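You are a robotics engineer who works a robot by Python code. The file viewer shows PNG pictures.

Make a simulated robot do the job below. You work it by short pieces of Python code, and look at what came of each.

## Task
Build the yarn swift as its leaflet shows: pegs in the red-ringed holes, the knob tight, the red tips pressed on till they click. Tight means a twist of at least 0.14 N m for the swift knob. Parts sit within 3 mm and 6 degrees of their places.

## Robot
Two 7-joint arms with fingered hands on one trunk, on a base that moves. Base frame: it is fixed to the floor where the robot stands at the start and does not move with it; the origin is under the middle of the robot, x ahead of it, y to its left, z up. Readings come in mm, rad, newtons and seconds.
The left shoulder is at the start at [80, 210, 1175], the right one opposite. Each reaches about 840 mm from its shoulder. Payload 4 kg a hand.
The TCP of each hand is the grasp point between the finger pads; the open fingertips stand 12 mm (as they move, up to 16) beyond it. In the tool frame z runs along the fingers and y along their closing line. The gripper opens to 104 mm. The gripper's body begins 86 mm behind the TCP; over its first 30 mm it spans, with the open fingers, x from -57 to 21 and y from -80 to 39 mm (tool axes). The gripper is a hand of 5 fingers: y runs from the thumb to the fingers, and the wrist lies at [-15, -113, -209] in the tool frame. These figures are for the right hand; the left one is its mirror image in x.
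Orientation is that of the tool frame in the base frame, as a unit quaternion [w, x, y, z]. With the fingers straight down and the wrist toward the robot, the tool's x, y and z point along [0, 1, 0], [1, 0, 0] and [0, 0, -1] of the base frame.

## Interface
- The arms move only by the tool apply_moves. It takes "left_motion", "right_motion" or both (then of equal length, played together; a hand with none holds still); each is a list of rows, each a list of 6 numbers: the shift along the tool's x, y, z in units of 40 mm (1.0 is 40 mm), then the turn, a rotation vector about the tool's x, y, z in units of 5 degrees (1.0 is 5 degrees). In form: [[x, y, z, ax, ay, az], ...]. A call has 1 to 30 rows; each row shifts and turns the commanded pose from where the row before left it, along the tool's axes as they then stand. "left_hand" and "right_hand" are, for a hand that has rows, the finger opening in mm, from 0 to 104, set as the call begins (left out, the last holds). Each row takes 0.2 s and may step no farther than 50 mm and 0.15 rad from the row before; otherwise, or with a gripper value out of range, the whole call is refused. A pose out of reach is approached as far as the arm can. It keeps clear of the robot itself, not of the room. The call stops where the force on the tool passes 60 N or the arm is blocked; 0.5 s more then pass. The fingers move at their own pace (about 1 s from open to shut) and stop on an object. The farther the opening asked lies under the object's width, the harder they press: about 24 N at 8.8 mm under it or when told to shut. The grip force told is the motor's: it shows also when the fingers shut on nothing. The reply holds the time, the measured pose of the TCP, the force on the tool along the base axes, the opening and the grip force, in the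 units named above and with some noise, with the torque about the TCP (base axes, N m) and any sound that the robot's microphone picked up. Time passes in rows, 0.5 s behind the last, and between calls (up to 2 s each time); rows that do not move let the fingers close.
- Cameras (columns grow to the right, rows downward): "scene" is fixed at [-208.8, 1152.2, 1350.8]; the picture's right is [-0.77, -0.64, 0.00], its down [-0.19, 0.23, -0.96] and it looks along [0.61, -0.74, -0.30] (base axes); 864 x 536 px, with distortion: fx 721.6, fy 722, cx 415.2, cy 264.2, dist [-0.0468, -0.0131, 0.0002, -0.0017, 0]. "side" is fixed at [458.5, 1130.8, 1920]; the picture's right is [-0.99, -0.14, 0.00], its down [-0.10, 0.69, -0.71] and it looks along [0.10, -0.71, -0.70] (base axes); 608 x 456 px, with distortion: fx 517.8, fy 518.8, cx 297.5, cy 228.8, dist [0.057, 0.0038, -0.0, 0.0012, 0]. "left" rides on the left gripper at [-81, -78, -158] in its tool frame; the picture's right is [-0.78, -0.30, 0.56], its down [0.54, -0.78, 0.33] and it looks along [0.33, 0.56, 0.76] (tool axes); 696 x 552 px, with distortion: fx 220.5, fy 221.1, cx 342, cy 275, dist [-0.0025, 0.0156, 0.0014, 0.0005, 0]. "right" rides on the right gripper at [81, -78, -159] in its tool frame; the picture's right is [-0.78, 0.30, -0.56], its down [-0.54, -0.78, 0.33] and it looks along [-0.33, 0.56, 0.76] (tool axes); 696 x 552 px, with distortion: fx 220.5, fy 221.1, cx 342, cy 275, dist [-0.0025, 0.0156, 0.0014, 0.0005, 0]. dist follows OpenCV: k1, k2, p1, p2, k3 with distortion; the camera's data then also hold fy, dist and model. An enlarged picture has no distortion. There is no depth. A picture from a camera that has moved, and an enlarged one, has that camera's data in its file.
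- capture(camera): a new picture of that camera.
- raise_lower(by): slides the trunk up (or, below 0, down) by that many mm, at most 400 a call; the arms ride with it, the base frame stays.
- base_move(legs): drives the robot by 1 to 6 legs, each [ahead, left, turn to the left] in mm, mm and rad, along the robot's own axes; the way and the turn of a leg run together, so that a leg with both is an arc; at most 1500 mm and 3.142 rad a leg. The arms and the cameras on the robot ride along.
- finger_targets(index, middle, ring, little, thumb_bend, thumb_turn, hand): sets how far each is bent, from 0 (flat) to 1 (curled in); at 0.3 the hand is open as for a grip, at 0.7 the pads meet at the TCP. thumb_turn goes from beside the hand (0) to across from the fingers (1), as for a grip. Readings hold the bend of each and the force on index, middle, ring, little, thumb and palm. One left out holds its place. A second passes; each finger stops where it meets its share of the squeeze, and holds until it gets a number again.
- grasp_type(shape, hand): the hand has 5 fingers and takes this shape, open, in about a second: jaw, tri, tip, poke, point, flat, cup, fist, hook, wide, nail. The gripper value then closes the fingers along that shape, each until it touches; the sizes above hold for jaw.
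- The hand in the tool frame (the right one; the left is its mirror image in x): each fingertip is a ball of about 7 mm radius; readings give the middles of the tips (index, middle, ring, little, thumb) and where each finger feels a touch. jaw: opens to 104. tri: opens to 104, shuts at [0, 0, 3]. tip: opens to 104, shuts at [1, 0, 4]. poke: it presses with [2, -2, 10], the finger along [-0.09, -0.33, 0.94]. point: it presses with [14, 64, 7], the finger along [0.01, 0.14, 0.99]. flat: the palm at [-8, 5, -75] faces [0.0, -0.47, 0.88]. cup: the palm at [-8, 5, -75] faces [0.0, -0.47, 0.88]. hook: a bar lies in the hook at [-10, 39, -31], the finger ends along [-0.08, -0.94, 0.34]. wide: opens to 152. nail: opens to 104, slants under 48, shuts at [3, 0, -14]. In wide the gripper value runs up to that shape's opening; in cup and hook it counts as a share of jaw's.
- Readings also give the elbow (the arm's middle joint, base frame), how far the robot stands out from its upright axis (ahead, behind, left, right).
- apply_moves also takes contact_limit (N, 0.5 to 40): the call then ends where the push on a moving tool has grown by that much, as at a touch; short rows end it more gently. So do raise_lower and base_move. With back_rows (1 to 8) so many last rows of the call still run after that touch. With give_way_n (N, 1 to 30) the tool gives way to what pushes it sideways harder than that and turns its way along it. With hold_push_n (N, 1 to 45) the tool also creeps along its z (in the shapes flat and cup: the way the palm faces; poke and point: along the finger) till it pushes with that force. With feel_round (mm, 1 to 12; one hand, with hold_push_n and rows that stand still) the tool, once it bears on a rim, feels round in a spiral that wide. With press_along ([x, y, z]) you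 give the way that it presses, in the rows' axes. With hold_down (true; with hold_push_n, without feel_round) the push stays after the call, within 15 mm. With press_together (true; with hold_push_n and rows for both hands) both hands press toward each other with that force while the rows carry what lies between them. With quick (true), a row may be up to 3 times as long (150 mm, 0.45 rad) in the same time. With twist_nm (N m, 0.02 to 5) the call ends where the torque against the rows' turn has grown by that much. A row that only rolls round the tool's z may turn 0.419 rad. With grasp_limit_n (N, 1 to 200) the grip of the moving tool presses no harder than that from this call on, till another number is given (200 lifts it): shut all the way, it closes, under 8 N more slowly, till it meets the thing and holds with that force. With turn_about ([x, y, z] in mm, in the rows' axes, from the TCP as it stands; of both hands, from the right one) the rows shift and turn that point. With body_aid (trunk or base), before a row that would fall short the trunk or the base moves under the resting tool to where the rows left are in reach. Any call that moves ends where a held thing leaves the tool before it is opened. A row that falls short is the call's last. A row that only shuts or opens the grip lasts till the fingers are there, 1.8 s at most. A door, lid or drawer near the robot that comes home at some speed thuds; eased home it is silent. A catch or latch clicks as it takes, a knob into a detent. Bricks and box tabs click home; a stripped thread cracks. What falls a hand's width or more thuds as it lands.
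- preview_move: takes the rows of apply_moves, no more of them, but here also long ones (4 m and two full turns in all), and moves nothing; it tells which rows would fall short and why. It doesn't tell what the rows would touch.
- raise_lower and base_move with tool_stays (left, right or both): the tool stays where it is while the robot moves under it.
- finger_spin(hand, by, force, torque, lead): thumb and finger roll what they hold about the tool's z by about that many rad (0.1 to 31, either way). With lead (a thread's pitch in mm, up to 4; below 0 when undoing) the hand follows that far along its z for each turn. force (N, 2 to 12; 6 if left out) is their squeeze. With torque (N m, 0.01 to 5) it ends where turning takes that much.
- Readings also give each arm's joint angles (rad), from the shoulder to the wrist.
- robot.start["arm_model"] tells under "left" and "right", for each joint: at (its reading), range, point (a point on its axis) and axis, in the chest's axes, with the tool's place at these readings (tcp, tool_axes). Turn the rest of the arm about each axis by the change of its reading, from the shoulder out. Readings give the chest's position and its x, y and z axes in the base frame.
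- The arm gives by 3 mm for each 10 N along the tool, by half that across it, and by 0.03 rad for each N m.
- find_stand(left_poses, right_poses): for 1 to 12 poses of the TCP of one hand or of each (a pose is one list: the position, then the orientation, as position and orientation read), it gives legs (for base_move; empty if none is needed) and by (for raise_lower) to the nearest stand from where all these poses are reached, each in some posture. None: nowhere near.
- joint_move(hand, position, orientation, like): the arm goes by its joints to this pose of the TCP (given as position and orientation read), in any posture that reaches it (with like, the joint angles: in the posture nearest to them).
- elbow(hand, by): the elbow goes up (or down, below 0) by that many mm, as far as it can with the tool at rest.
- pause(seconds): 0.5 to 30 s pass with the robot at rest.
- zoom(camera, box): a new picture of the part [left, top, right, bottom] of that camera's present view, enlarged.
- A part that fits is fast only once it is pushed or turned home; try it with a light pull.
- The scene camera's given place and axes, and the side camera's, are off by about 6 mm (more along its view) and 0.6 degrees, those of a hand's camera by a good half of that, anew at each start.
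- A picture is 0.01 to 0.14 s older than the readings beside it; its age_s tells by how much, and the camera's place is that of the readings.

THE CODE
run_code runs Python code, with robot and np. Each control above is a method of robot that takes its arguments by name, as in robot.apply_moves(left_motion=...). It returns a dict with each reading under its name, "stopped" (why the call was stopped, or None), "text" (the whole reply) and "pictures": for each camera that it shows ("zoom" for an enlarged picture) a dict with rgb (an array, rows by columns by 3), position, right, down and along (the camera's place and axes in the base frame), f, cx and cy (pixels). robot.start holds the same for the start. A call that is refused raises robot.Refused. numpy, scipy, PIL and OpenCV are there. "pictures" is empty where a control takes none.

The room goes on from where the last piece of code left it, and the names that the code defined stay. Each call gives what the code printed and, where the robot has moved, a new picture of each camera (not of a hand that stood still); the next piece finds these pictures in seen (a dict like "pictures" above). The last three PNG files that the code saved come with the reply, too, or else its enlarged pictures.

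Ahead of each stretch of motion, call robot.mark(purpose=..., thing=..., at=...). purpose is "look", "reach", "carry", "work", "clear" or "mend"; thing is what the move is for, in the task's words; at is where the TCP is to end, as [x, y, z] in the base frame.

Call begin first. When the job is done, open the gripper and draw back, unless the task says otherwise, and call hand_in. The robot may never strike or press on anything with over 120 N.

Request:
begin()

```text
The code runs in /workdir/runs/start0.
time_s: 0.0
left_position: [437.7, 226.7, 1176.8]
left_orientation: [-0.001, 0.707, 0.707, -0.001]
left_wrist_force: [0.3, -0.5, 0.5]
left_moment: [0.04, 0.01, 0.0]
left_finger_gap: 103.6
left_grasp_force: 0.0
left_shape: jaw
left_bend: [0.3, 0.3, 0.3, 0.3, 0.3, 0.97]
left_finger forces: [0.1, 0.0, 0.0, 0.1, 0.0, 0.1]
left_fingertips: [[-6.4, 57.8, 2.8], [11.1, 59.2, 4.3], [28.2, 60.6, 0.4], [43.0, 56.8, -18.4], [-0.2, -59.7, 1.7]]
left_joint angles: [0.874, 1.621, -0.686, 1.876, 1.316, -2.012, 0.798]
left_elbow: [261.3, 448.0, 1175.9]
right_position: [450.3, -510.0, 1117.5]
right_orientation: [-0.001, 0.708, 0.706, 0.001]
right_wrist_force: [0.3, -0.1, 0.1]
right_moment: [-0.05, -0.02, 0.02]
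right_finger_gap: 103.8
right_grasp_force: 0.0
right_shape: jaw
right_bend: [0.3, 0.3, 0.3, 0.3, 0.3, 0.97]
right_finger forces: [0.1, 0.0, 0.0, 0.0, 0.0, 0.0]
right_fingertips: [[6.4, 58.1, 2.7], [-10.9, 59.2, 3.9], [-27.4, 59.3, 0.5], [-43.0, 56.3, -19.1], [-0.3, -58.9, 2.3]]
right_joint angles: [1.428, 1.471, -0.838, 1.4, 1.393, -1.623, -0.126]
right_elbow: [105.4, -504.4, 1131.8]
trunk travel left (down, up): [-550.0, 290.0]
robot x, y, heading: [3.2, 3.6, -0.001]
stands out: [527.0, 270.0, 525.0, 573.0]
chest position: [1.5, -0.7, 1173.7]
chest axes: [[1.0, 0.0, -0.0022], [0.0, 1.0, 0.0006], [0.0022, -0.0006, 1.0]]
at 0 s; pictures: scene, right, left, side
```

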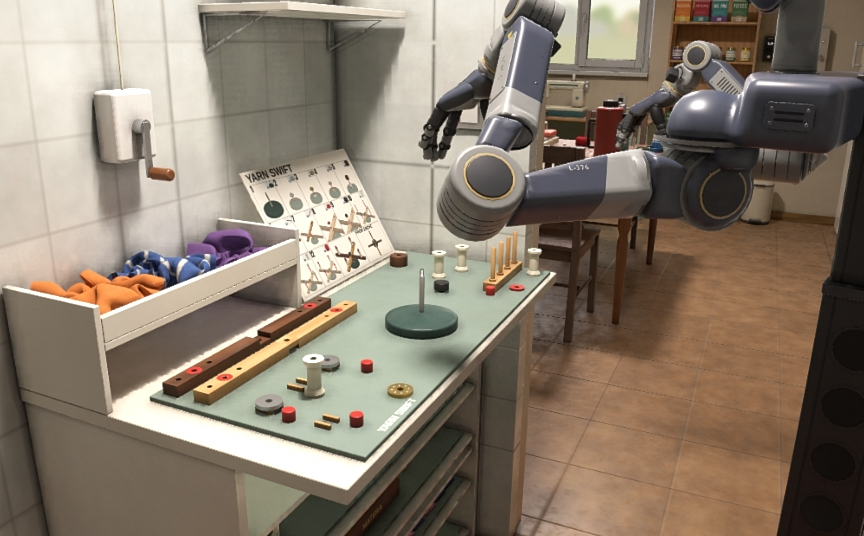

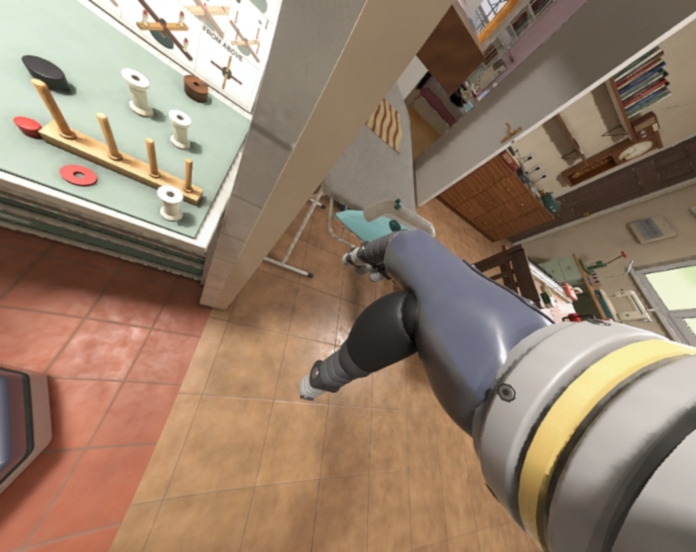

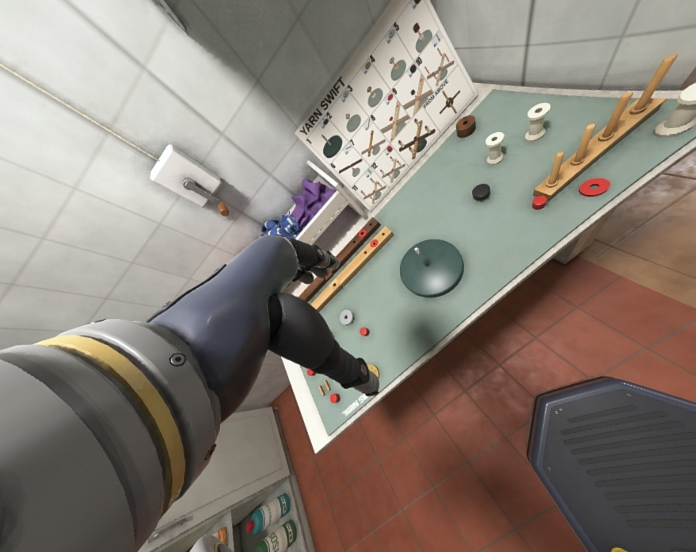

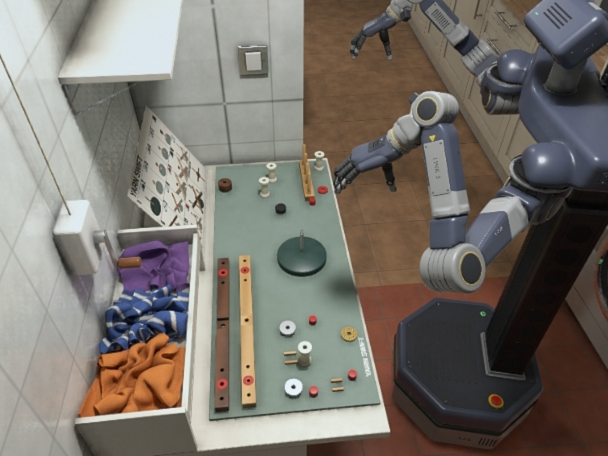

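```python
import numpy as np
from PIL import Image
print(robot.start.keys())
for k,v in robot.start['pictures'].items():
    print(k,{kk:vv for kk,vv in v.items() if kk!='rgb'})
r=robot.zoom(camera='scene',box=[230,140,400,310])
print(r.keys())
print(r['text'])
r=robot.zoom(camera='left',box=[290,0,490,220])
```

```text
dict_keys(['stopped', 'text', 'time_s', 'left_position', 'left_orientation', 'left_wrist_force', 'left_moment', 'left_finger_gap', 'left_grasp_force', 'left_shape', 'left_bend', 'left_finger forces', 'left_fingertips', 'left_joint angles', 'left_elbow', 'right_position', 'right_orientation', 'right_wrist_force', 'right_moment', 'right_finger_gap', 'right_grasp_force', 'right_shape', 'right_bend', 'right_finger forces', 'right_fingertips', 'right_joint angles', 'right_elbow', 'trunk travel left (down, up)', 'robot x, y, heading', 'stands out', 'chest position', 'chest axes', 'pictures', 'arm_model'])
scene {'position': array([-208.8, 1152.2, 1350.8]), 'right': array([-0.7715, -0.6363,  0.    ]), 'down': array([-0.1886,  0.2287, -0.9551]), 'along': array([ 0.6077, -0.7368, -0.2964]), 'f': 721.6, 'cx': 415.2, 'cy': 264.2, 'fy': 722.0, 'dist': array([-0.0468, -0.0131,  0.0002, -0.0017,  0.    ]), 'model': 'radial', 'age_s': 0.022}
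right {'position': array([ 373.7, -428.7, 1276.8]), 'right': array([ 0.2959, -0.7772,  0.5553]), 'down': array([-0.7772, -0.5339, -0.3332]), 'along': array([ 0.5554, -0.333 , -0.762 ]), 'f': 220.5, 'cx': 342.0, 'cy': 275.0, 'fy': 221.1, 'dist': array([-0.0025,  0.0156,  0.0014,  0.0005,  0.    ]), 'model': 'radial', 'age_s': 0.033}
left {'position': array([ 360. ,  146. , 1333.8]), 'right': array([-0.297 , -0.7754, -0.5573]), 'down': array([-0.7771,  0.5354, -0.3308]), 'along': array([ 0.5549,  0.3349, -0.7616]), 'f': 220.5, 'cx': 342.0, 'cy': 275.0, 'fy': 221.1, 'dist': array([-0.0025,  0.0156,  0.0014,  0.0005,  0.    ]), 'model': 'radial', 'age_s': 0.031}
side {'position': array([ 458.5, 1130.8, 1920. ]), 'right': array([-0.9895, -0.1444,  0.    ]), 'down': array([-0.1012,  0.6937, -0.7132]), 'along': array([ 0.103 , -0.7057, -0.701 ]), 'f': 517.8, 'cx': 297.5, 'cy': 228.8, 'fy': 518.8, 'dist': array([ 0.057 ,  0.0038, -0.    ,  0.0012,  0.    ]), 'model': 'radial', 'age_s': 0.03}
dict_keys(['stopped', 'text', '3.15 times; it has an f, cx and cy of its own', 'pictures'])
3.15 times; it has an f, cx and cy of its own
at 0 s; pictures: 002_zoom.png, 003_zoom.png
```

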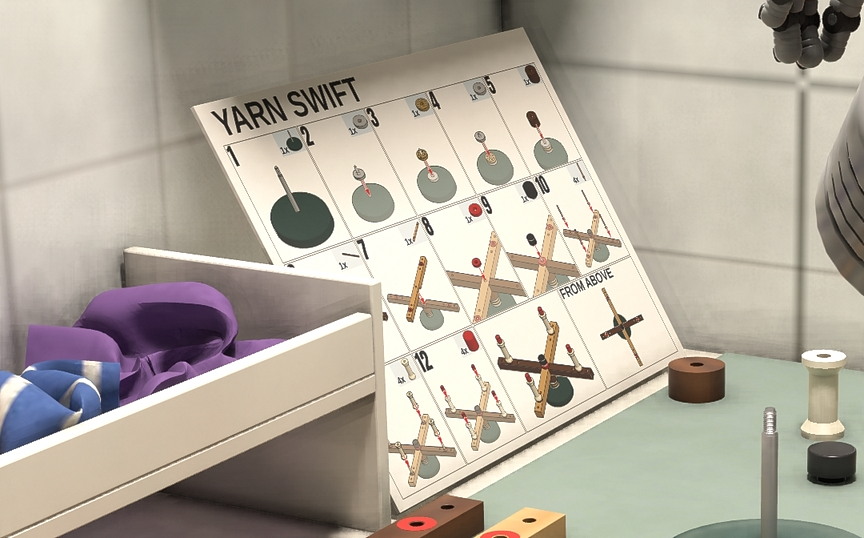

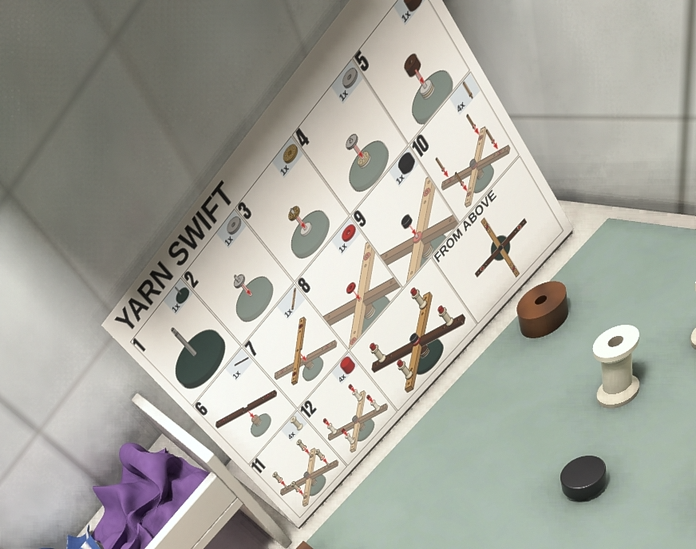

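```python
def Z(cam,box,name=None):
    r=robot.zoom(camera=cam,box=list(box))
    p=r['pictures']['zoom']
    if name: Image.fromarray(p['rgb']).save(name)
    return p
import cv2
def rect(p,quad,W=1500,H=1050,name='a.png'):
    M=cv2.getPerspectiveTransform(np.float32(quad),np.float32([[0,0],[W,0],[W,H],[0,H]]))
    o=cv2.warpPerspective(p['rgb'],M,(W,H),flags=cv2.INTER_CUBIC)
    Image.fromarray(o).save(name)
p=Z('scene',[255,145,399,234.3],'z1.png')
p=Z('scene',[255,205,399,294.3],'z2.png')
p=Z('left',[310,80,426,172],'z3.png')
```

```text
at 0 s; pictures: z1.png, z2.png, z3.png
```

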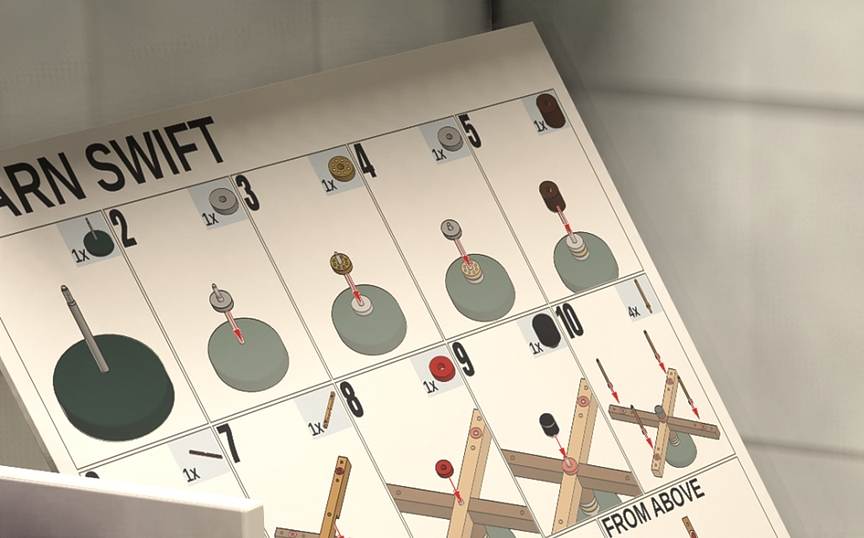

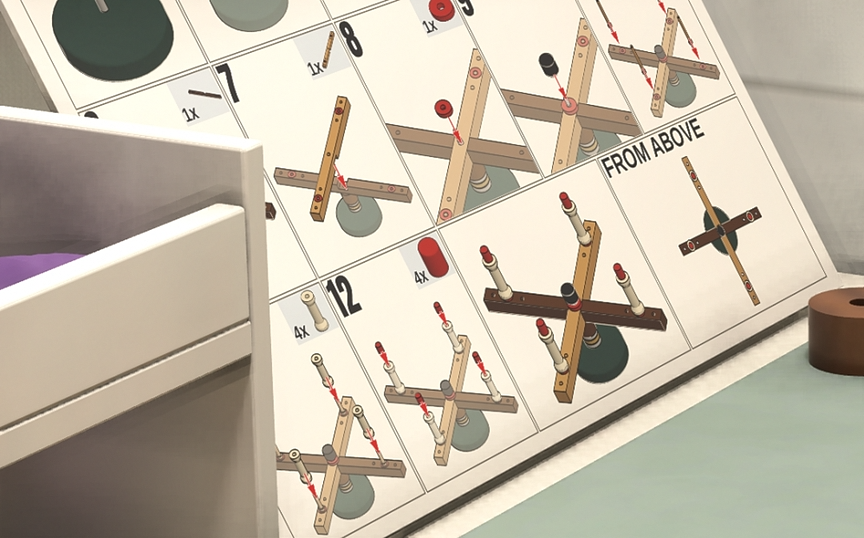

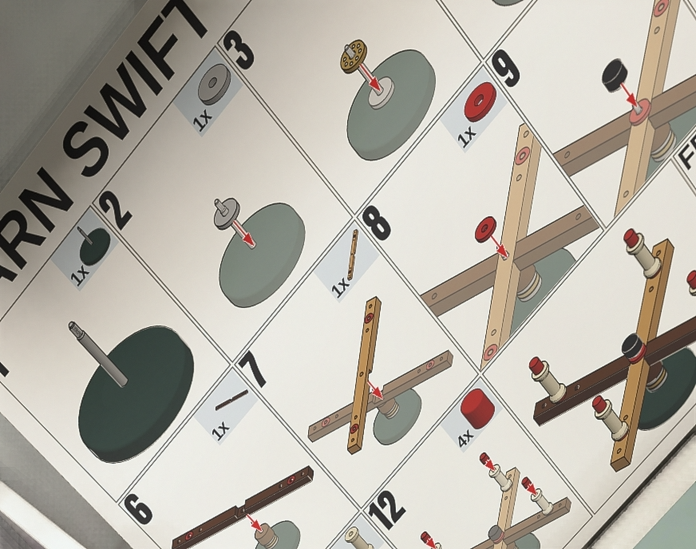

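```python
p=Z('scene',[240,335,430,453],'z1.png')
p=Z('scene',[375,215,565,333],'z2.png')
p=Z('scene',[150,285,370,421],'z3.png')
```

```text
at 0 s; pictures: z1.png, z2.png, z3.png
```

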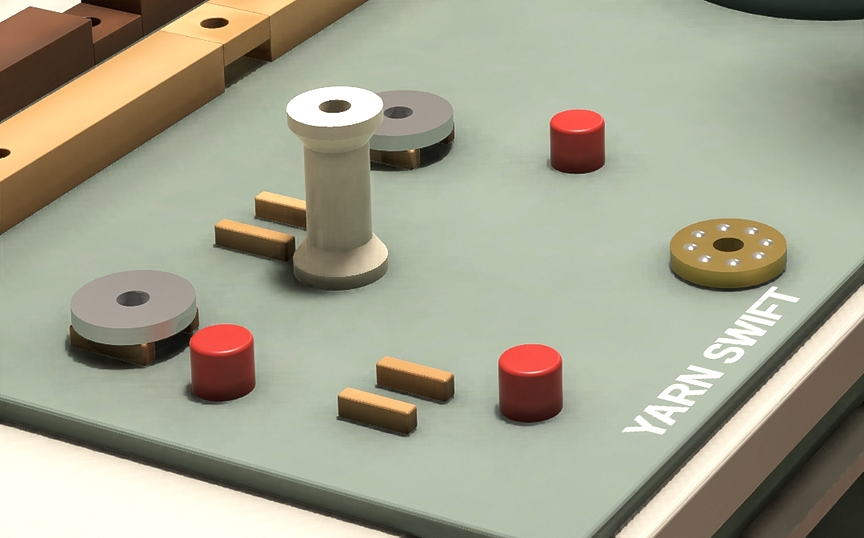

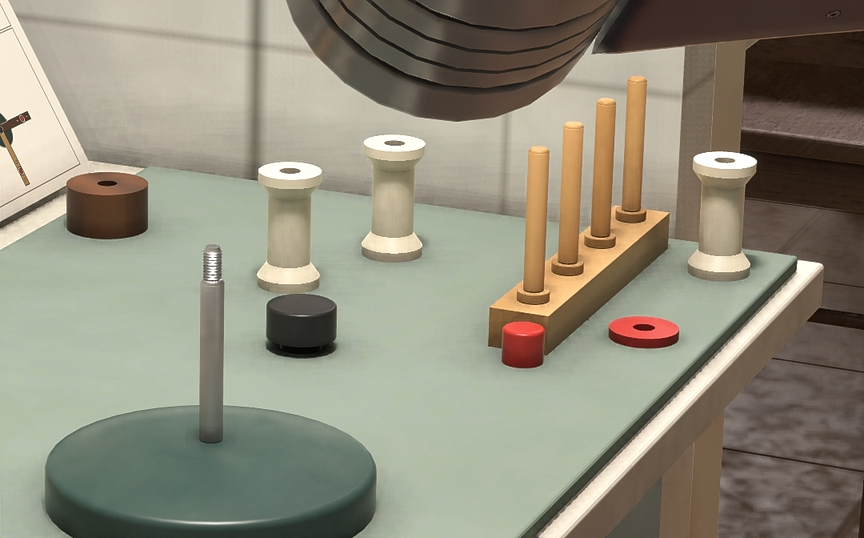

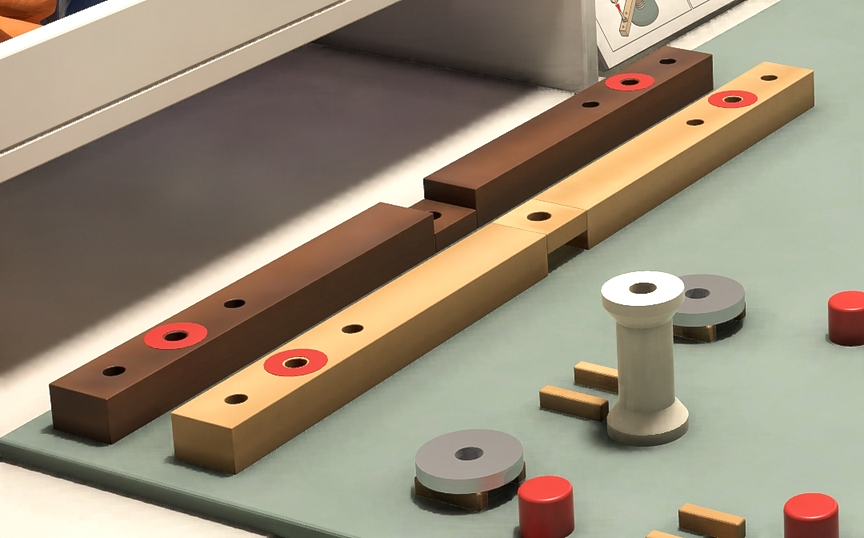

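```python
p=Z('side',[260,305,390,403],'z1.png')
p=Z('side',[210,135,340,233],'z2.png')
p=Z('side',[190,230,400,420],'z3.png')
```

```text
at 0 s; pictures: z1.png, z2.png, z3.png
```

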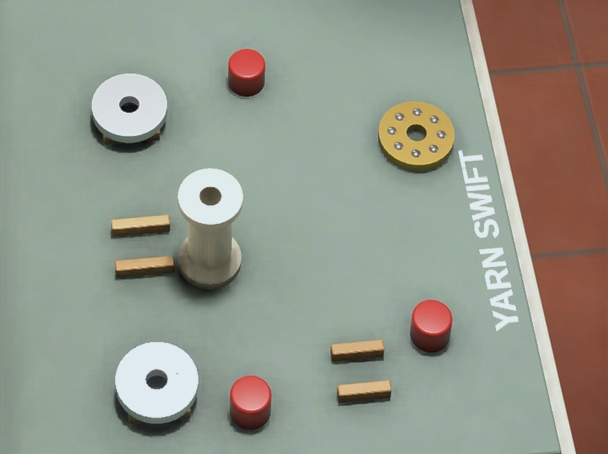

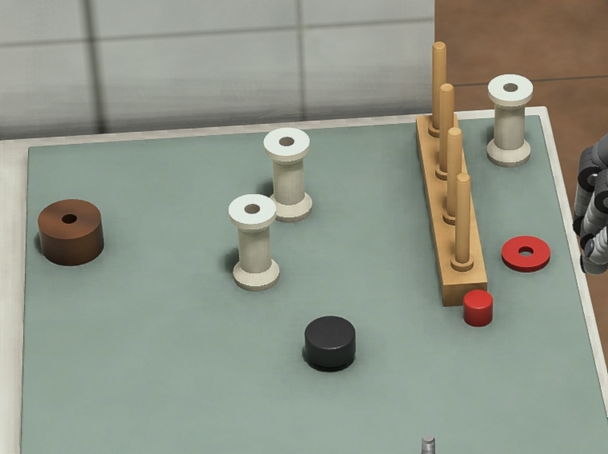

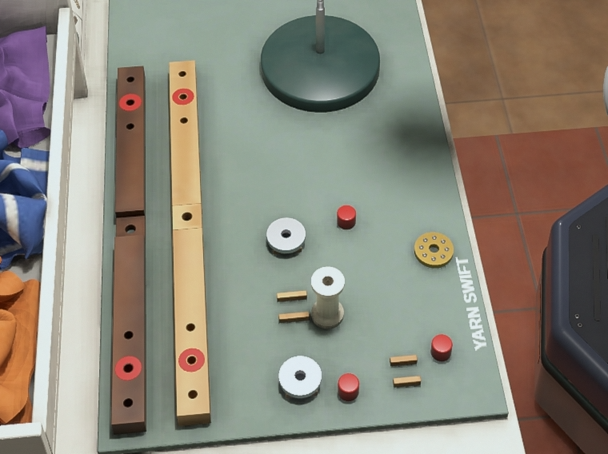

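```python
from scipy.spatial.transform import Rotation as Rot
from scipy.optimize import least_squares
np.set_printoptions(precision=2,suppress=True,linewidth=160)
def info(p): return {k:v for k,v in p.items() if k!='rgb'}
ZS={}
ZS['sc1']=Z('scene',[240,335,430,453])
ZS['sc2']=Z('scene',[375,215,565,333])
ZS['sc3']=Z('scene',[150,285,370,421])
ZS['si1']=Z('side',[260,305,390,403])
ZS['si2']=Z('side',[210,135,340,233])
ZS['si3']=Z('side',[190,230,400,420])
ZS['l1']=Z('left',[440,40,696,243],'z1.png')
ZS['l2']=Z('left',[290,210,490,440],'z2.png')
ZS['r1']=Z('right',[0,40,260,260],'z3.png')
for k in ZS: print(k,ZS[k]['rgb'].shape,info(ZS[k]))
print(robot.start['arm_model'])
```

```text
sc1 (538, 864, 3) {'position': array([-208.8, 1152.2, 1350.8]), 'right': array([-0.77, -0.64,  0.  ]), 'down': array([-0.19,  0.23, -0.96]), 'along': array([ 0.61, -0.74, -0.3 ]), 'f': 3263.5, 'cx': 796.1, 'cy': -320.3, 'age_s': 0.022}
sc2 (538, 864, 3) {'position': array([-208.8, 1152.2, 1350.8]), 'right': array([-0.77, -0.64,  0.  ]), 'down': array([-0.19,  0.23, -0.96]), 'along': array([ 0.61, -0.74, -0.3 ]), 'f': 3272.2, 'cx': 182.1, 'cy': 224.2, 'age_s': 0.022}
sc3 (538, 864, 3) {'position': array([-208.8, 1152.2, 1350.8]), 'right': array([-0.77, -0.64,  0.  ]), 'down': array([-0.19,  0.23, -0.96]), 'along': array([ 0.61, -0.74, -0.3 ]), 'f': 2810.2, 'cx': 1040.0, 'cy': -79.3, 'age_s': 0.022}
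si1 (454, 608, 3) {'position': array([ 458.5, 1130.8, 1920. ]), 'right': array([-0.99, -0.14,  0.  ]), 'down': array([-0.1 ,  0.69, -0.71]), 'along': array([ 0.1 , -0.71, -0.7 ]), 'f': 2427.0, 'cx': 175.8, 'cy': -355.4, 'age_s': 0.03}
si2 (454, 608, 3) {'position': array([ 458.5, 1130.8, 1920. ]), 'right': array([-0.99, -0.14,  0.  ]), 'down': array([-0.1 ,  0.69, -0.71]), 'along': array([ 0.1 , -0.71, -0.7 ]), 'f': 2411.0, 'cx': 408.5, 'cy': 434.9, 'age_s': 0.03}
si3 (454, 608, 3) {'position': array([ 458.5, 1130.8, 1920. ]), 'right': array([-0.99, -0.14,  0.  ]), 'down': array([-0.1 ,  0.69, -0.71]), 'along': array([ 0.1 , -0.71, -0.7 ]), 'f': 1250.2, 'cx': 310.0, 'cy': -3.0, 'age_s': 0.03}
l1 (549, 696, 3) {'position': array([ 360. ,  146. , 1333.8]), 'right': array([-0.3 , -0.78, -0.56]), 'down': array([-0.78,  0.54, -0.33]), 'along': array([ 0.55,  0.33, -0.76]), 'f': 605.9, 'cx': -236.3, 'cy': 632.4, 'age_s': 0.031}
l2 (549, 696, 3) {'position': array([ 360. ,  146. , 1333.8]), 'right': array([-0.3 , -0.78, -0.56]), 'down': array([-0.78,  0.54, -0.33]), 'along': array([ 0.55,  0.33, -0.76]), 'f': 530.5, 'cx': 233.0, 'cy': 156.0, 'age_s': 0.031}
r1 (549, 696, 3) {'position': array([ 373.7, -428.7, 1276.8]), 'right': array([ 0.3 , -0.78,  0.56]), 'down': array([-0.78, -0.53, -0.33]), 'along': array([ 0.56, -0.33, -0.76]), 'f': 560.2, 'cx': 859.0, 'cy': 586.2, 'age_s': 0.033}
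{'left': {'at': [0.87371, 1.62211, -0.68591, 1.87605, 1.3165, -2.01254, 0.79744], 'range': [[-1.8675, 1.8675], [-1.15192, 2.16421], [-2.56563, 2.56563], [0.03491, 2.56563], [-2.86234, 2.86234], [-2.00713, 2.00713], [-3.00197, 3.00197]], 'point': [[77.3, 210.8, 70.1], [77.5, 210.7, 0.1], [135.2, 279.7, 4.8], [260.6, 449.2, 0.3], [269.1, 375.2, 64.0], [319.0, 243.3, 211.4], [361.3, 243.3, 155.7]], 'axis': [[-0.0022, 0.0006, 1.0], [0.7668, -0.6419, 0.0021], [-0.641, -0.7658, -0.0521], [0.6156, -0.4723, -0.6309], [-0.2447, 0.6464, -0.7227], [-0.5701, -0.6988, -0.432], [-0.6043, 0.0005, 0.7967]], 'slides': [False, False, False, False, False, False, False], 'tcp': [433.1, 228.2, 2.6], 'tool_axes': [[0.0, 1.0, -0.0006], [1.0, 0.0, 0.0032], [0.0032, -0.0006, -1.0]]}, 'right': {'at': [1.42698, 1.47184, -0.83846, 1.40028, 1.39347, -1.62385, -0.12566], 'range': [[-1.8675, 1.8675], [-1.15192, 2.16421], [-2.56563, 2.56563], [0.03491, 2.56563], [-2.86234, 2.86234], [-2.00713, 2.00713], [-3.00197, 3.00197]], 'point': [[77.3, -209.2, 70.4], [77.5, -209.3, 0.4], [90.3, -297.9, -8.4], [105.4, -505.6, -42.3], [177.8, -498.1, 23.4], [332.3, -523.8, 154.1], [374.6, -523.9, 98.3]], 'axis': [[0.0022, -0.0006, -1.0], [-0.9897, -0.1432, -0.002], [0.1428, -0.9849, -0.0978], [-0.6528, -0.168, 0.7387], [0.7574, -0.1261, 0.6407], [-0.1009, -0.992, -0.076], [0.6041, -0.0004, -0.7969]], 'slides': [False, False, False, False, False, False, False], 'tcp': [446.4, -508.9, -54.8], 'tool_axes': [[0.001, 1.0, 0.0003], [1.0, -0.001, 0.0028], [0.0028, 0.0003, -1.0]]}}
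at 0 s; pictures: z1.png, z2.png, z3.png
```

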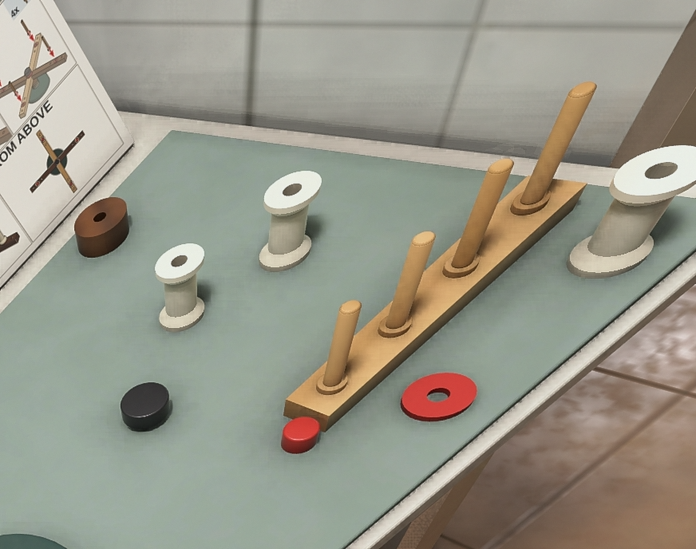

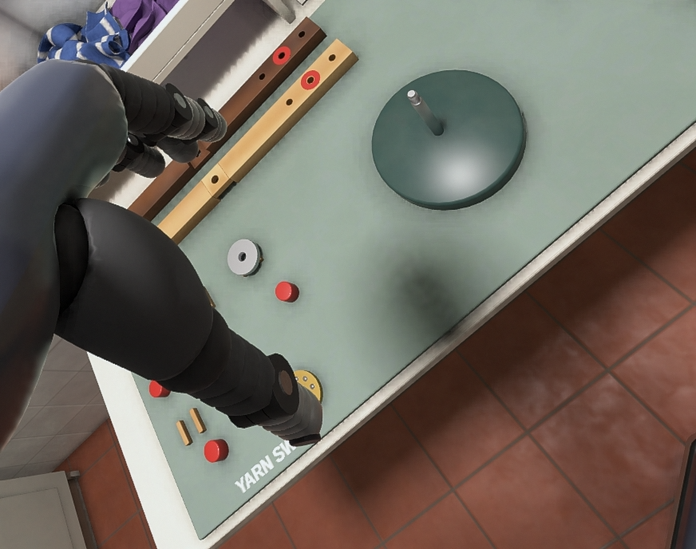

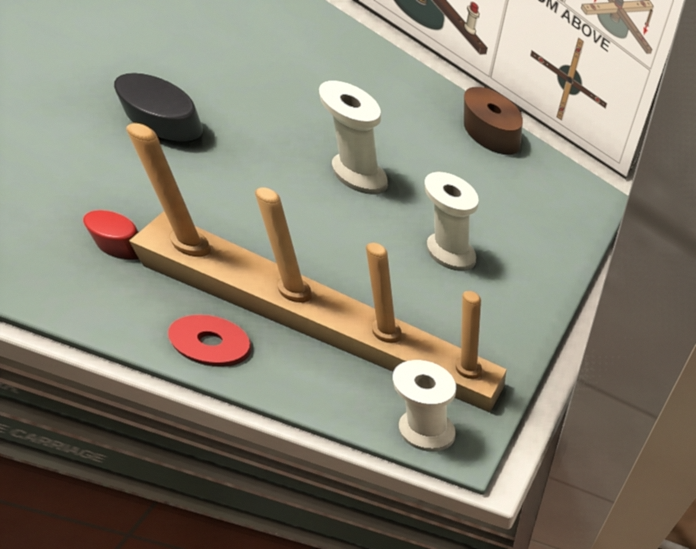

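```python
OBS={
'sc1':dict(wA=(133,298),wB=(398,112),sL=(335,106),tA=(222,337),tB=(531,358),tC=(577,120),brg=(728,244)),
'sc2':dict(spc=(107,183),s1=(290,171),s2=(394,143),s3=(725,160),knob=(301,306),axT=(212,246),axB=(211,440),p1=(539,149),p2=(573,124),p3=(606,101),p4=(637,78),tD=(522,329),rw=(644,327),m1=(148,167),m2=(797,256)),
'sc3':dict(d1=(114,371),d2=(176,336),d3=(234,303),d4=(590,104),d5=(630,82),d6=(668,61),l1=(236,399),l2=(296,362),l3=(352,328),lc=(539,216),l4=(695,122),l5=(733,99),l6=(768,77)),
'si1':dict(wA=(157,379),wB=(129,104),sL=(210,195),tA=(250,391),tB=(432,315),tC=(246,63),brg=(416,132)),
'si2':dict(spc=(69,218),s1=(252,209),s2=(287,141),s3=(510,87),knob=(330,333),axT=(428,440),p1=(463,178),p2=(454,131),p3=(447,88),p4=(439,45),tD=(478,300),rw=(526,251),m1=(29,147),m2=(540,115)),
'si3':dict(d1=(128,402),d2=(128,368),d3=(128,334),d4=(130,126),d5=(130,102),d6=(130,79),l1=(192,394),l2=(191,360),l3=(190,327),lc=(187,216),l4=(184,120),l5=(183,96),l6=(182,73),axB=(320,50)),
'l1':dict(spc=(100,216),s1=(179,261),s2=(292,190),s3=(661,172),knob=(145,399),p1=(351,305),p2=(425,238),p3=(502,165),p4=(584,89),tD=(301,429),rw=(439,394),m1=(171,130)),
'l2':dict(d4=(262,76),d5=(282,56),d6=(301,36),l4=(289,102),l5=(310,79),l6=(331,58),lc=(214,179),wB=(242,257),tC=(285,291),tB=(214,450),axT=(411,94)),
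'r1':dict(spc=(494,108),s1=(350,101),s2=(452,190),s3=(425,381),knob=(155,95),p1=(140,131),p2=(267,194),p3=(376,248),p4=(472,297),tD=(108,223),rw=(209,338),m2=(487,490)),
}
CAMOF={'sc1':'scene','sc2':'scene','sc3':'scene','si1':'side','si2':'side','si3':'side','l1':'left','l2':'left','r1':'right'}
def camR(p):
    M=np.array([p['right'],p['down'],p['along']]).T
    U,_,Vt=np.linalg.svd(M); return U@Vt
COR={c:np.zeros(6) for c in ['scene','side','left','right']}  # cam-frame translation (mm), rotvec (rad)
def campose(p,cam,cor=None):
    c=(COR if cor is None else cor)[cam]
    R=camR(p); return np.array(p['position'])+R@c[:3], R@Rot.from_rotvec(c[3:]).as_matrix()
def proj(p,cam,X,cor=None):
    o,R=campose(p,cam,cor); q=(np.atleast_2d(X)-o)@R
    x=q[:,0]/q[:,2]; y=q[:,1]/q[:,2]
    if 'dist' in p:
        k1,k2,p1,p2,k3=p['dist']; r2=x*x+y*y; s=1+k1*r2+k2*r2*r2+k3*r2**3
        x,y=x*s+2*p1*x*y+p2*(r2+2*x*x), y*s+p1*(r2+2*y*y)+2*p2*x*y
    uv=np.c_[p['f']*x+p['cx'],p.get('fy',p['f'])*y+p['cy']]
    return uv[0] if np.ndim(X)==1 else uv
def ray(p,cam,uv,cor=None):
    o,R=campose(p,cam,cor)
    if 'dist' in p:
        K=np.array([[p['f'],0,p['cx']],[0,p['fy'],p['cy']],[0,0,1.]])
        x,y=cv2.undistortPoints(np.array([[uv]],float),K,np.array(p['dist'],float))[0,0]
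    else: x=(uv[0]-p['cx'])/p['f']; y=(uv[1]-p['cy'])/p['f']
    d=R@np.array([x,y,1.]); return o,d/np.linalg.norm(d)
def onz(p,cam,uv,z):
    o,d=ray(p,cam,uv); return o+d*(z-o[2])/d[2]
def tri(rays):
    A=np.zeros((3,3));b=np.zeros(3)
    for o,d in rays:
        P=np.eye(3)-np.outer(d,d);A+=P;b+=P@o
    return np.linalg.solve(A,b)
names=sorted({n for o in OBS.values() for n in o})
P0={n:tri([ray(ZS[k],CAMOF[k],OBS[k][n]) for k in OBS if n in OBS[k]]) for n in names}
cams=['scene','side','left','right']
def res(x):
    cor={c:x[6*i:6*i+6] for i,c in enumerate(cams)}
    P=x[24:].reshape(-1,3); r=[]
    for k in OBS:
        idx=[names.index(n) for n in OBS[k]]
        r.append(((proj(ZS[k],CAMOF[k],P[idx],cor)-np.array(list(OBS[k].values())))/0.8).ravel())
    for c in cams:
        s=1 if c in('scene','side') else 0.55
        r.append(cor[c][:3]/(np.array([3.5,3.5,6])*s)); r.append(cor[c][3:]/(np.radians(0.4)*s))
    # level constraints
    zs=P[[names.index(n) for n in ['d1','d2','d3','d4','d5','d6','l1','l2','l3','l4','l5','l6','lc']],2]; r.append((zs-zs.mean())/0.3)
    zs=P[[names.index(n) for n in ['s1','s2','s3','sL']],2]; r.append((zs-zs.mean())/0.3)
    zs=P[[names.index(n) for n in ['tA','tB','tC','tD']],2]; r.append((zs-zs.mean())/0.4)
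    return np.concatenate(r)
x0=np.r_[np.zeros(24),np.array([P0[n] for n in names]).ravel()]
s=least_squares(res,x0,x_scale=np.r_[np.tile([1,1,1,.002,.002,.002],4),np.ones(len(x0)-24)],loss='soft_l1')
for i,c in enumerate(cams): COR[c]=s.x[6*i:6*i+6]; print(c,COR[c][:3],np.degrees(COR[c][3:]))
PT={n:s.x[24+3*i:27+3*i] for i,n in enumerate(names)}
print(np.sqrt(np.mean(s.fun**2)))
for n in names: print(n,PT[n],P0[n]-PT[n])
```

```text
scene [2.43 3.44 0.75] [ 0.17  0.17 -0.19]
side [0.6  1.53 1.82] [ 0.05 -0.18  0.27]
left [-1.88 -1.11 -6.38] [-0.12  0.08  0.28]
right [-0.27  0.12  2.21] [-0.38  0.1  -0.05]
0.5375095650385747
axB [594.85 148.06 857.48] [-3.24  9.03  5.66]
axT [593.77 150.16 943.36] [-0.28  2.91  1.15]
brg [443.72 387.51 837.44] [-2.79  7.8   6.76]
d1 [708.88 603.39 850.85] [-5.53  7.18  7.65]
d2 [717.27 569.43 850.88] [-5.57  7.74  7.55]
d3 [726.11 535.34 850.86] [-5.49  7.68  7.4 ]
d4 [787.45 283.82 850.89] [-0.83  2.51  0.68]
d5 [795.36 249.91 850.89] [-0.96  2.87  0.66]
d6 [803.17 216.52 850.98] [-1.47  3.95  1.41]
knob [685.04 -32.11 851.46] [-0.46  5.01  2.55]
l1 [651.98 586.97 850.77] [-4.49  6.98  7.09]
l2 [660.46 552.83 850.87] [-4.88  7.69  7.32]
l3 [668.87 519.08 850.87] [-4.91  7.81  7.25]
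l4 [729.97 267.54 850.9 ] [-0.64  2.49  1.  ]
l5 [738.76 233.08 850.87] [-0.64  2.84  1.26]
l6 [746.96 200.07 850.99] [-1.17  3.38  1.81]
lc [699.33 393.25 850.89] [-0.21  1.78  0.62]
m1 [ 942.93 -226.54  829.55] [-3.23  8.69  3.1 ]
m2 [ 576.24 -317.9   829.  ] [0.22 4.6  0.82]
p1 [ 607.43 -114.49  925.37] [0.12 5.36 1.76]
p2 [ 619.34 -162.96  925.4 ] [0.34 5.35 1.42]
p3 [ 631.05 -211.21  925.41] [0.55 5.37 1.11]
p4 [ 643.06 -260.02  925.22] [0.74 5.11 0.86]
rw [ 567.31 -151.73  835.42] [0.56 4.97 1.76]
s1 [ 749.19 -105.56  890.03] [-0.41  5.49  2.  ]
s2 [ 739.52 -181.55  890.12] [-0.09  5.47  1.75]
s3 [ 592.31 -265.04  890.  ] [0.98 4.88 0.79]
sL [541.9 474.5 890.2] [-3.66  7.5   6.75]
spc [ 883.2  -120.57  855.04] [-0.82  5.69  2.25]
tA [512.02 552.46 847.02] [-4.    7.3   7.73]
tB [428.63 499.3  846.65] [ 1.14 -0.75 -1.42]
tC [537.11 362.54 846.84] [ 0.37  0.54 -0.27]
tD [592.71 -83.49 846.67] [0.08 5.03 2.1 ]
wA [557.04 551.21 844.99] [-4.17  7.32  7.48]
wB [595.24 396.2  844.91] [0.17 1.14 0.16]
at 0 s; pictures: none, as the robot has not moved
```

```python
FULL={c:robot.start['pictures'][c] for c in cams}
def zoomat(cam,X,mag=6,name=None,full=None):
    p=full if full is not None else FULL[cam]
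    uv=proj(p,cam,np.array(X,float)); H,W=p['rgb'].shape[:2]
    w,h=W/mag,H/mag
    l=float(np.clip(uv[0]-w/2,0,W-w)); t=float(np.clip(uv[1]-h/2,0,H-h))
    return Z(cam,[l,t,l+w,t+h],name)
def crop(p,cam,X,half=60,scale=4,marks=(),circles=()):
    uv=proj(p,cam,np.array(X,float)); 
    x0=int(round(uv[0]-half)); y0=int(round(uv[1]-half))
    M=np.array([[scale,0,-x0*scale],[0,scale,-y0*scale]],float)
    im=cv2.warpAffine(p['rgb'],M,(2*half*scale,2*half*scale),flags=cv2.INTER_CUBIC)
    T=lambda q:(np.atleast_2d(q)-[x0,y0])*scale
    for c in circles:
        C,r=np.array(c[0],float),c[1]; n=np.array(c[2],float) if len(c)>2 else np.array([0,0,1.])
        a=np.cross(n,[0,1,0.]);a/=np.linalg.norm(a);b=np.cross(n,a)
        th=np.linspace(0,2*np.pi,48,endpoint=False)
        q=T(proj(p,cam,C+r*(np.outer(np.cos(th),a)+np.outer(np.sin(th),b))))
        for w in q: cv2.circle(im,(int(round(w[0])),int(round(w[1]))),1,(0,255,255),-1)
    for m in marks:
        w=T(proj(p,cam,np.array(m,float)))[0]; cv2.drawMarker(im,(int(round(w[0])),int(round(w[1]))),(0,255,0),cv2.MARKER_CROSS,12,1)
    return im,(x0,y0,scale)
def sheet(ims,name,cols=3):
    h=max(i.shape[0] for i in ims); w=max(i.shape[1] for i in ims)
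    rows=(len(ims)+cols-1)//cols
    S=np.zeros((rows*h,min(cols,len(ims))*w,3),np.uint8)
    for k,i in enumerate(ims): S[(k//cols)*h:(k//cols)*h+i.shape[0],(k%cols)*w:(k%cols)*w+i.shape[1]]=i
    Image.fromarray(S).save(name)
ez=np.array([0,0,1.])
MAT=829.5
def cyl(n,r,ztop,zbot): 
    c=PT[n]; return [([c[0],c[1],ztop],r),([c[0],c[1],zbot],r)]
spec={'axT':cyl('axT',4,943.4,928)+cyl('axT',5,928,857.5),
'knob':cyl('knob',17,851.5,MAT),
'p1':cyl('p1',5,925.4,860)+cyl('p1',8,856,852),
'rw':cyl('rw',17,835.4,MAT)+cyl('rw',5.5,835.4,835.4),
'tD':cyl('tD',10,846.7,MAT),
'spc':cyl('spc',21,855,MAT)+cyl('spc',5.5,855,855),
'wA':cyl('wA',20,845,837.5)+cyl('wA',5.5,845,845),
'brg':cyl('brg',19,837.4,MAT)+cyl('brg',5.5,837.4,837.4),
'sL':cyl('sL',16,890,MAT)+cyl('sL',5.5,890,890)}
ims=[]
for n in spec:
    X=PT[n]-ez*(8 if n not in('p1','sL') else 0)
    if n=='p1': X=PT[n]-ez*70
    p=zoomat('scene',X)
    ims.append(crop(p,'scene',X,half=90,scale=3,circles=spec[n])[0])
sheet(ims[:6],'z1.png'); sheet(ims[6:],'z2.png')
```

```text
at 0 s; pictures: z1.png, z2.png
```

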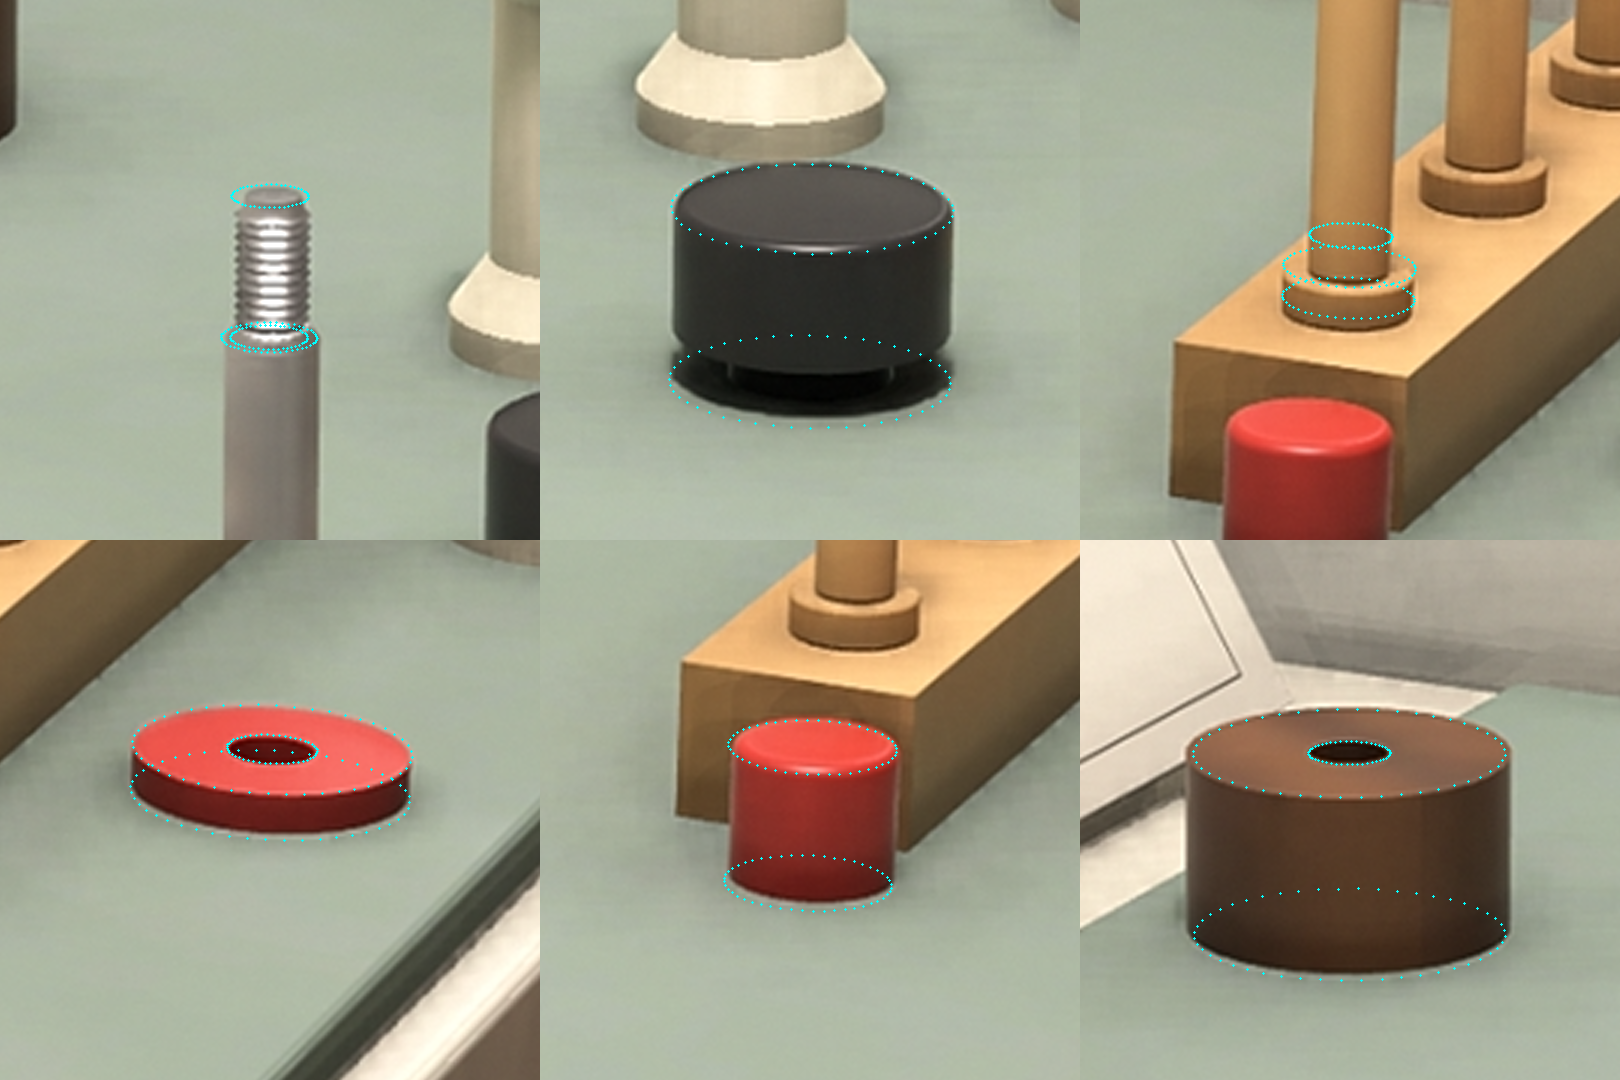

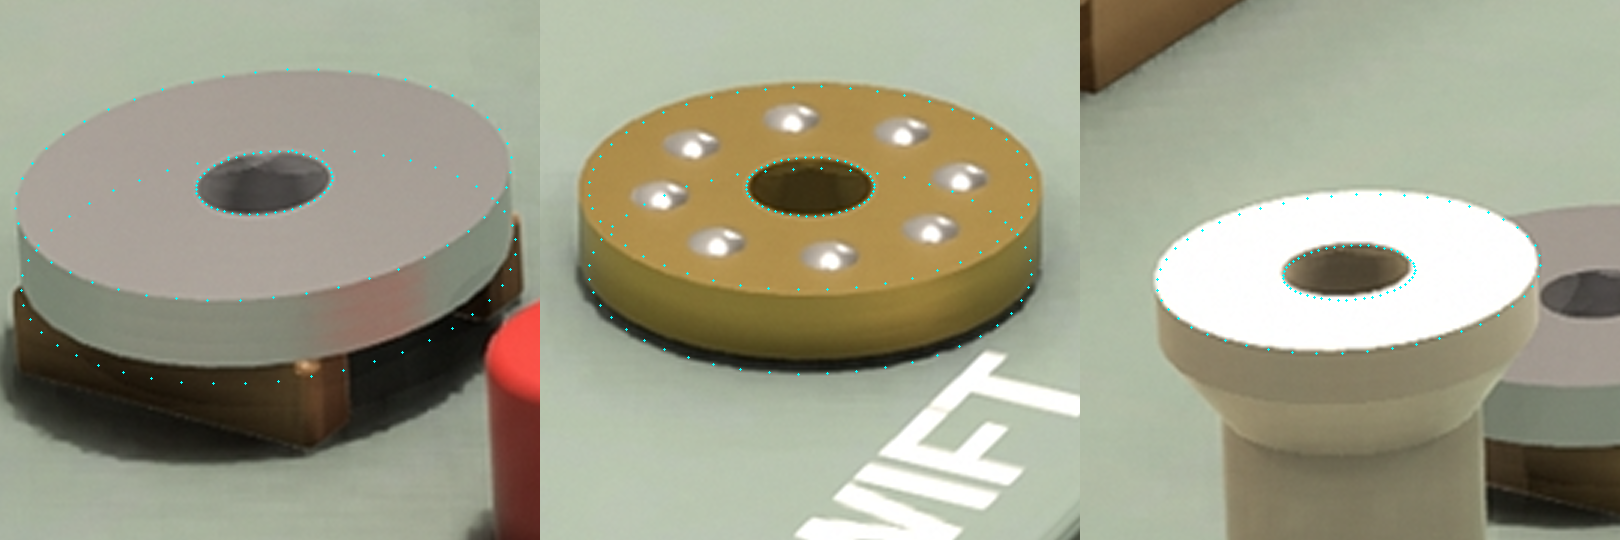

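```python
MAT=830.5
d=(PT['d1']-PT['d6'])+(PT['l1']-PT['l6']); TH=np.arctan2(d[1],d[0])-np.pi/2; print(np.degrees(TH))
RT=Rot.from_rotvec([0,0,TH]).as_matrix()
def W(u,v,z): return RT@np.array([u,v,z],float)
def UV(X): return RT.T@np.array(X,float)
for n in names: print(n,UV(PT[n]))
def t2(a,b): 
    r=[ray(FULL['scene'],'scene',a),ray(FULL['side'],'side',b)]; X=tri(r)
    return UV(X), np.linalg.norm(np.cross(X-r[0][0],r[0][1]))
print('tray far top front',t2((298,231),(198,226)))
print('tray near top front',t2((100,305),(188,411)))
print('leaflet top right',t2((344,149),(146,107)))
print('leaflet bottom right',t2((393,253),(208,170)))
print('table corner far right',t2((556,272),(327,157)))
print('table corner near left',t2((349,490),(389,431)))
print('shelf corner',t2((290,2),(170,72)))
print('winder handle',t2((170,175),(138,262)))
ZS['a']=Z('scene',[470,130,620,300],'z1.png')
ZS['b']=Z('side',[100,60,360,260],'z2.png')
c=PT['axB']
ims=[]
for cam in ['scene','side']:
    p=zoomat(cam,c,mag=5)
    ims.append(crop(p,cam,c,half=200,scale=2,circles=[([c[0],c[1],MAT],70),([c[0],c[1],MAT+22],70),([c[0],c[1],857],5)])[0])
sheet(ims,'z3.png')
```

```text
13.74522318025617
axB [612.99   2.48 857.48]
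axT [612.44   4.78 943.36]
brg [523.09 270.98 837.44]
d1 [831.95 417.68 850.85]
d2 [832.03 382.69 850.88]
d3 [832.52 347.49 850.86]
d4 [832.33  88.6  850.89]
d5 [831.96  53.77 850.89]
d6 [831.62  19.48 850.98]
knob [ 657.79 -193.96  851.46]
l1 [772.78 415.25 850.77]
l2 [772.9  380.07 850.87]
l3 [773.05 345.29 850.87]
l4 [772.63  86.43 850.9 ]
l5 [772.99  50.87 850.87]
l6 [773.11  16.86 850.99]
lc [772.74 215.82 850.89]
m1 [ 862.1  -444.1   829.55]
m2 [ 484.2  -445.71  829.  ]
p1 [ 562.83 -255.54  925.37]
p2 [ 562.88 -305.45  925.4 ]
p3 [ 562.8  -355.1   925.41]
p4 [ 562.86 -405.36  925.22]
rw [ 515.02 -282.18  835.42]
s1 [ 702.65 -280.55  890.03]
s2 [ 675.2  -352.07  890.12]
s3 [ 512.37 -398.19  890.  ]
sL [639.13 332.16 890.2 ]
spc [ 829.26 -326.97  855.04]
tA [628.62 414.98 847.02]
tB [534.99 383.16 846.65]
tC [607.87 224.54 846.84]
tD [ 555.9  -221.93  846.67]
wA [672.06 403.07 844.99]
wB [672.33 243.42 844.91]
tray far top front (array([882.57,   9.61, 987.18]), np.float64(0.8946355576396973))
tray near top front (array([876.63, 510.52, 994.58]), np.float64(3.109962935011656))
leaflet top right (array([1038.21, -425.21, 1084.19]), np.float64(2.6096629508091773))
leaflet bottom right (array([ 890.05, -421.96,  830.46]), np.float64(4.335314352304446))
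table corner far right (array([ 475.74, -468.44,  822.27]), np.float64(0.7539129061123676))
table corner near left (array([474.95, 508.77, 816.57]), np.float64(0.9415406289275203))
shelf corner (array([ 874.87,   17.96, 1418.99]), np.float64(0.9780086361759326))
winder handle (array([ 972.41,  252.8 , 1130.87]), np.float64(0.6651435139354239))
at 0 s; pictures: z1.png, z2.png, z3.png
```

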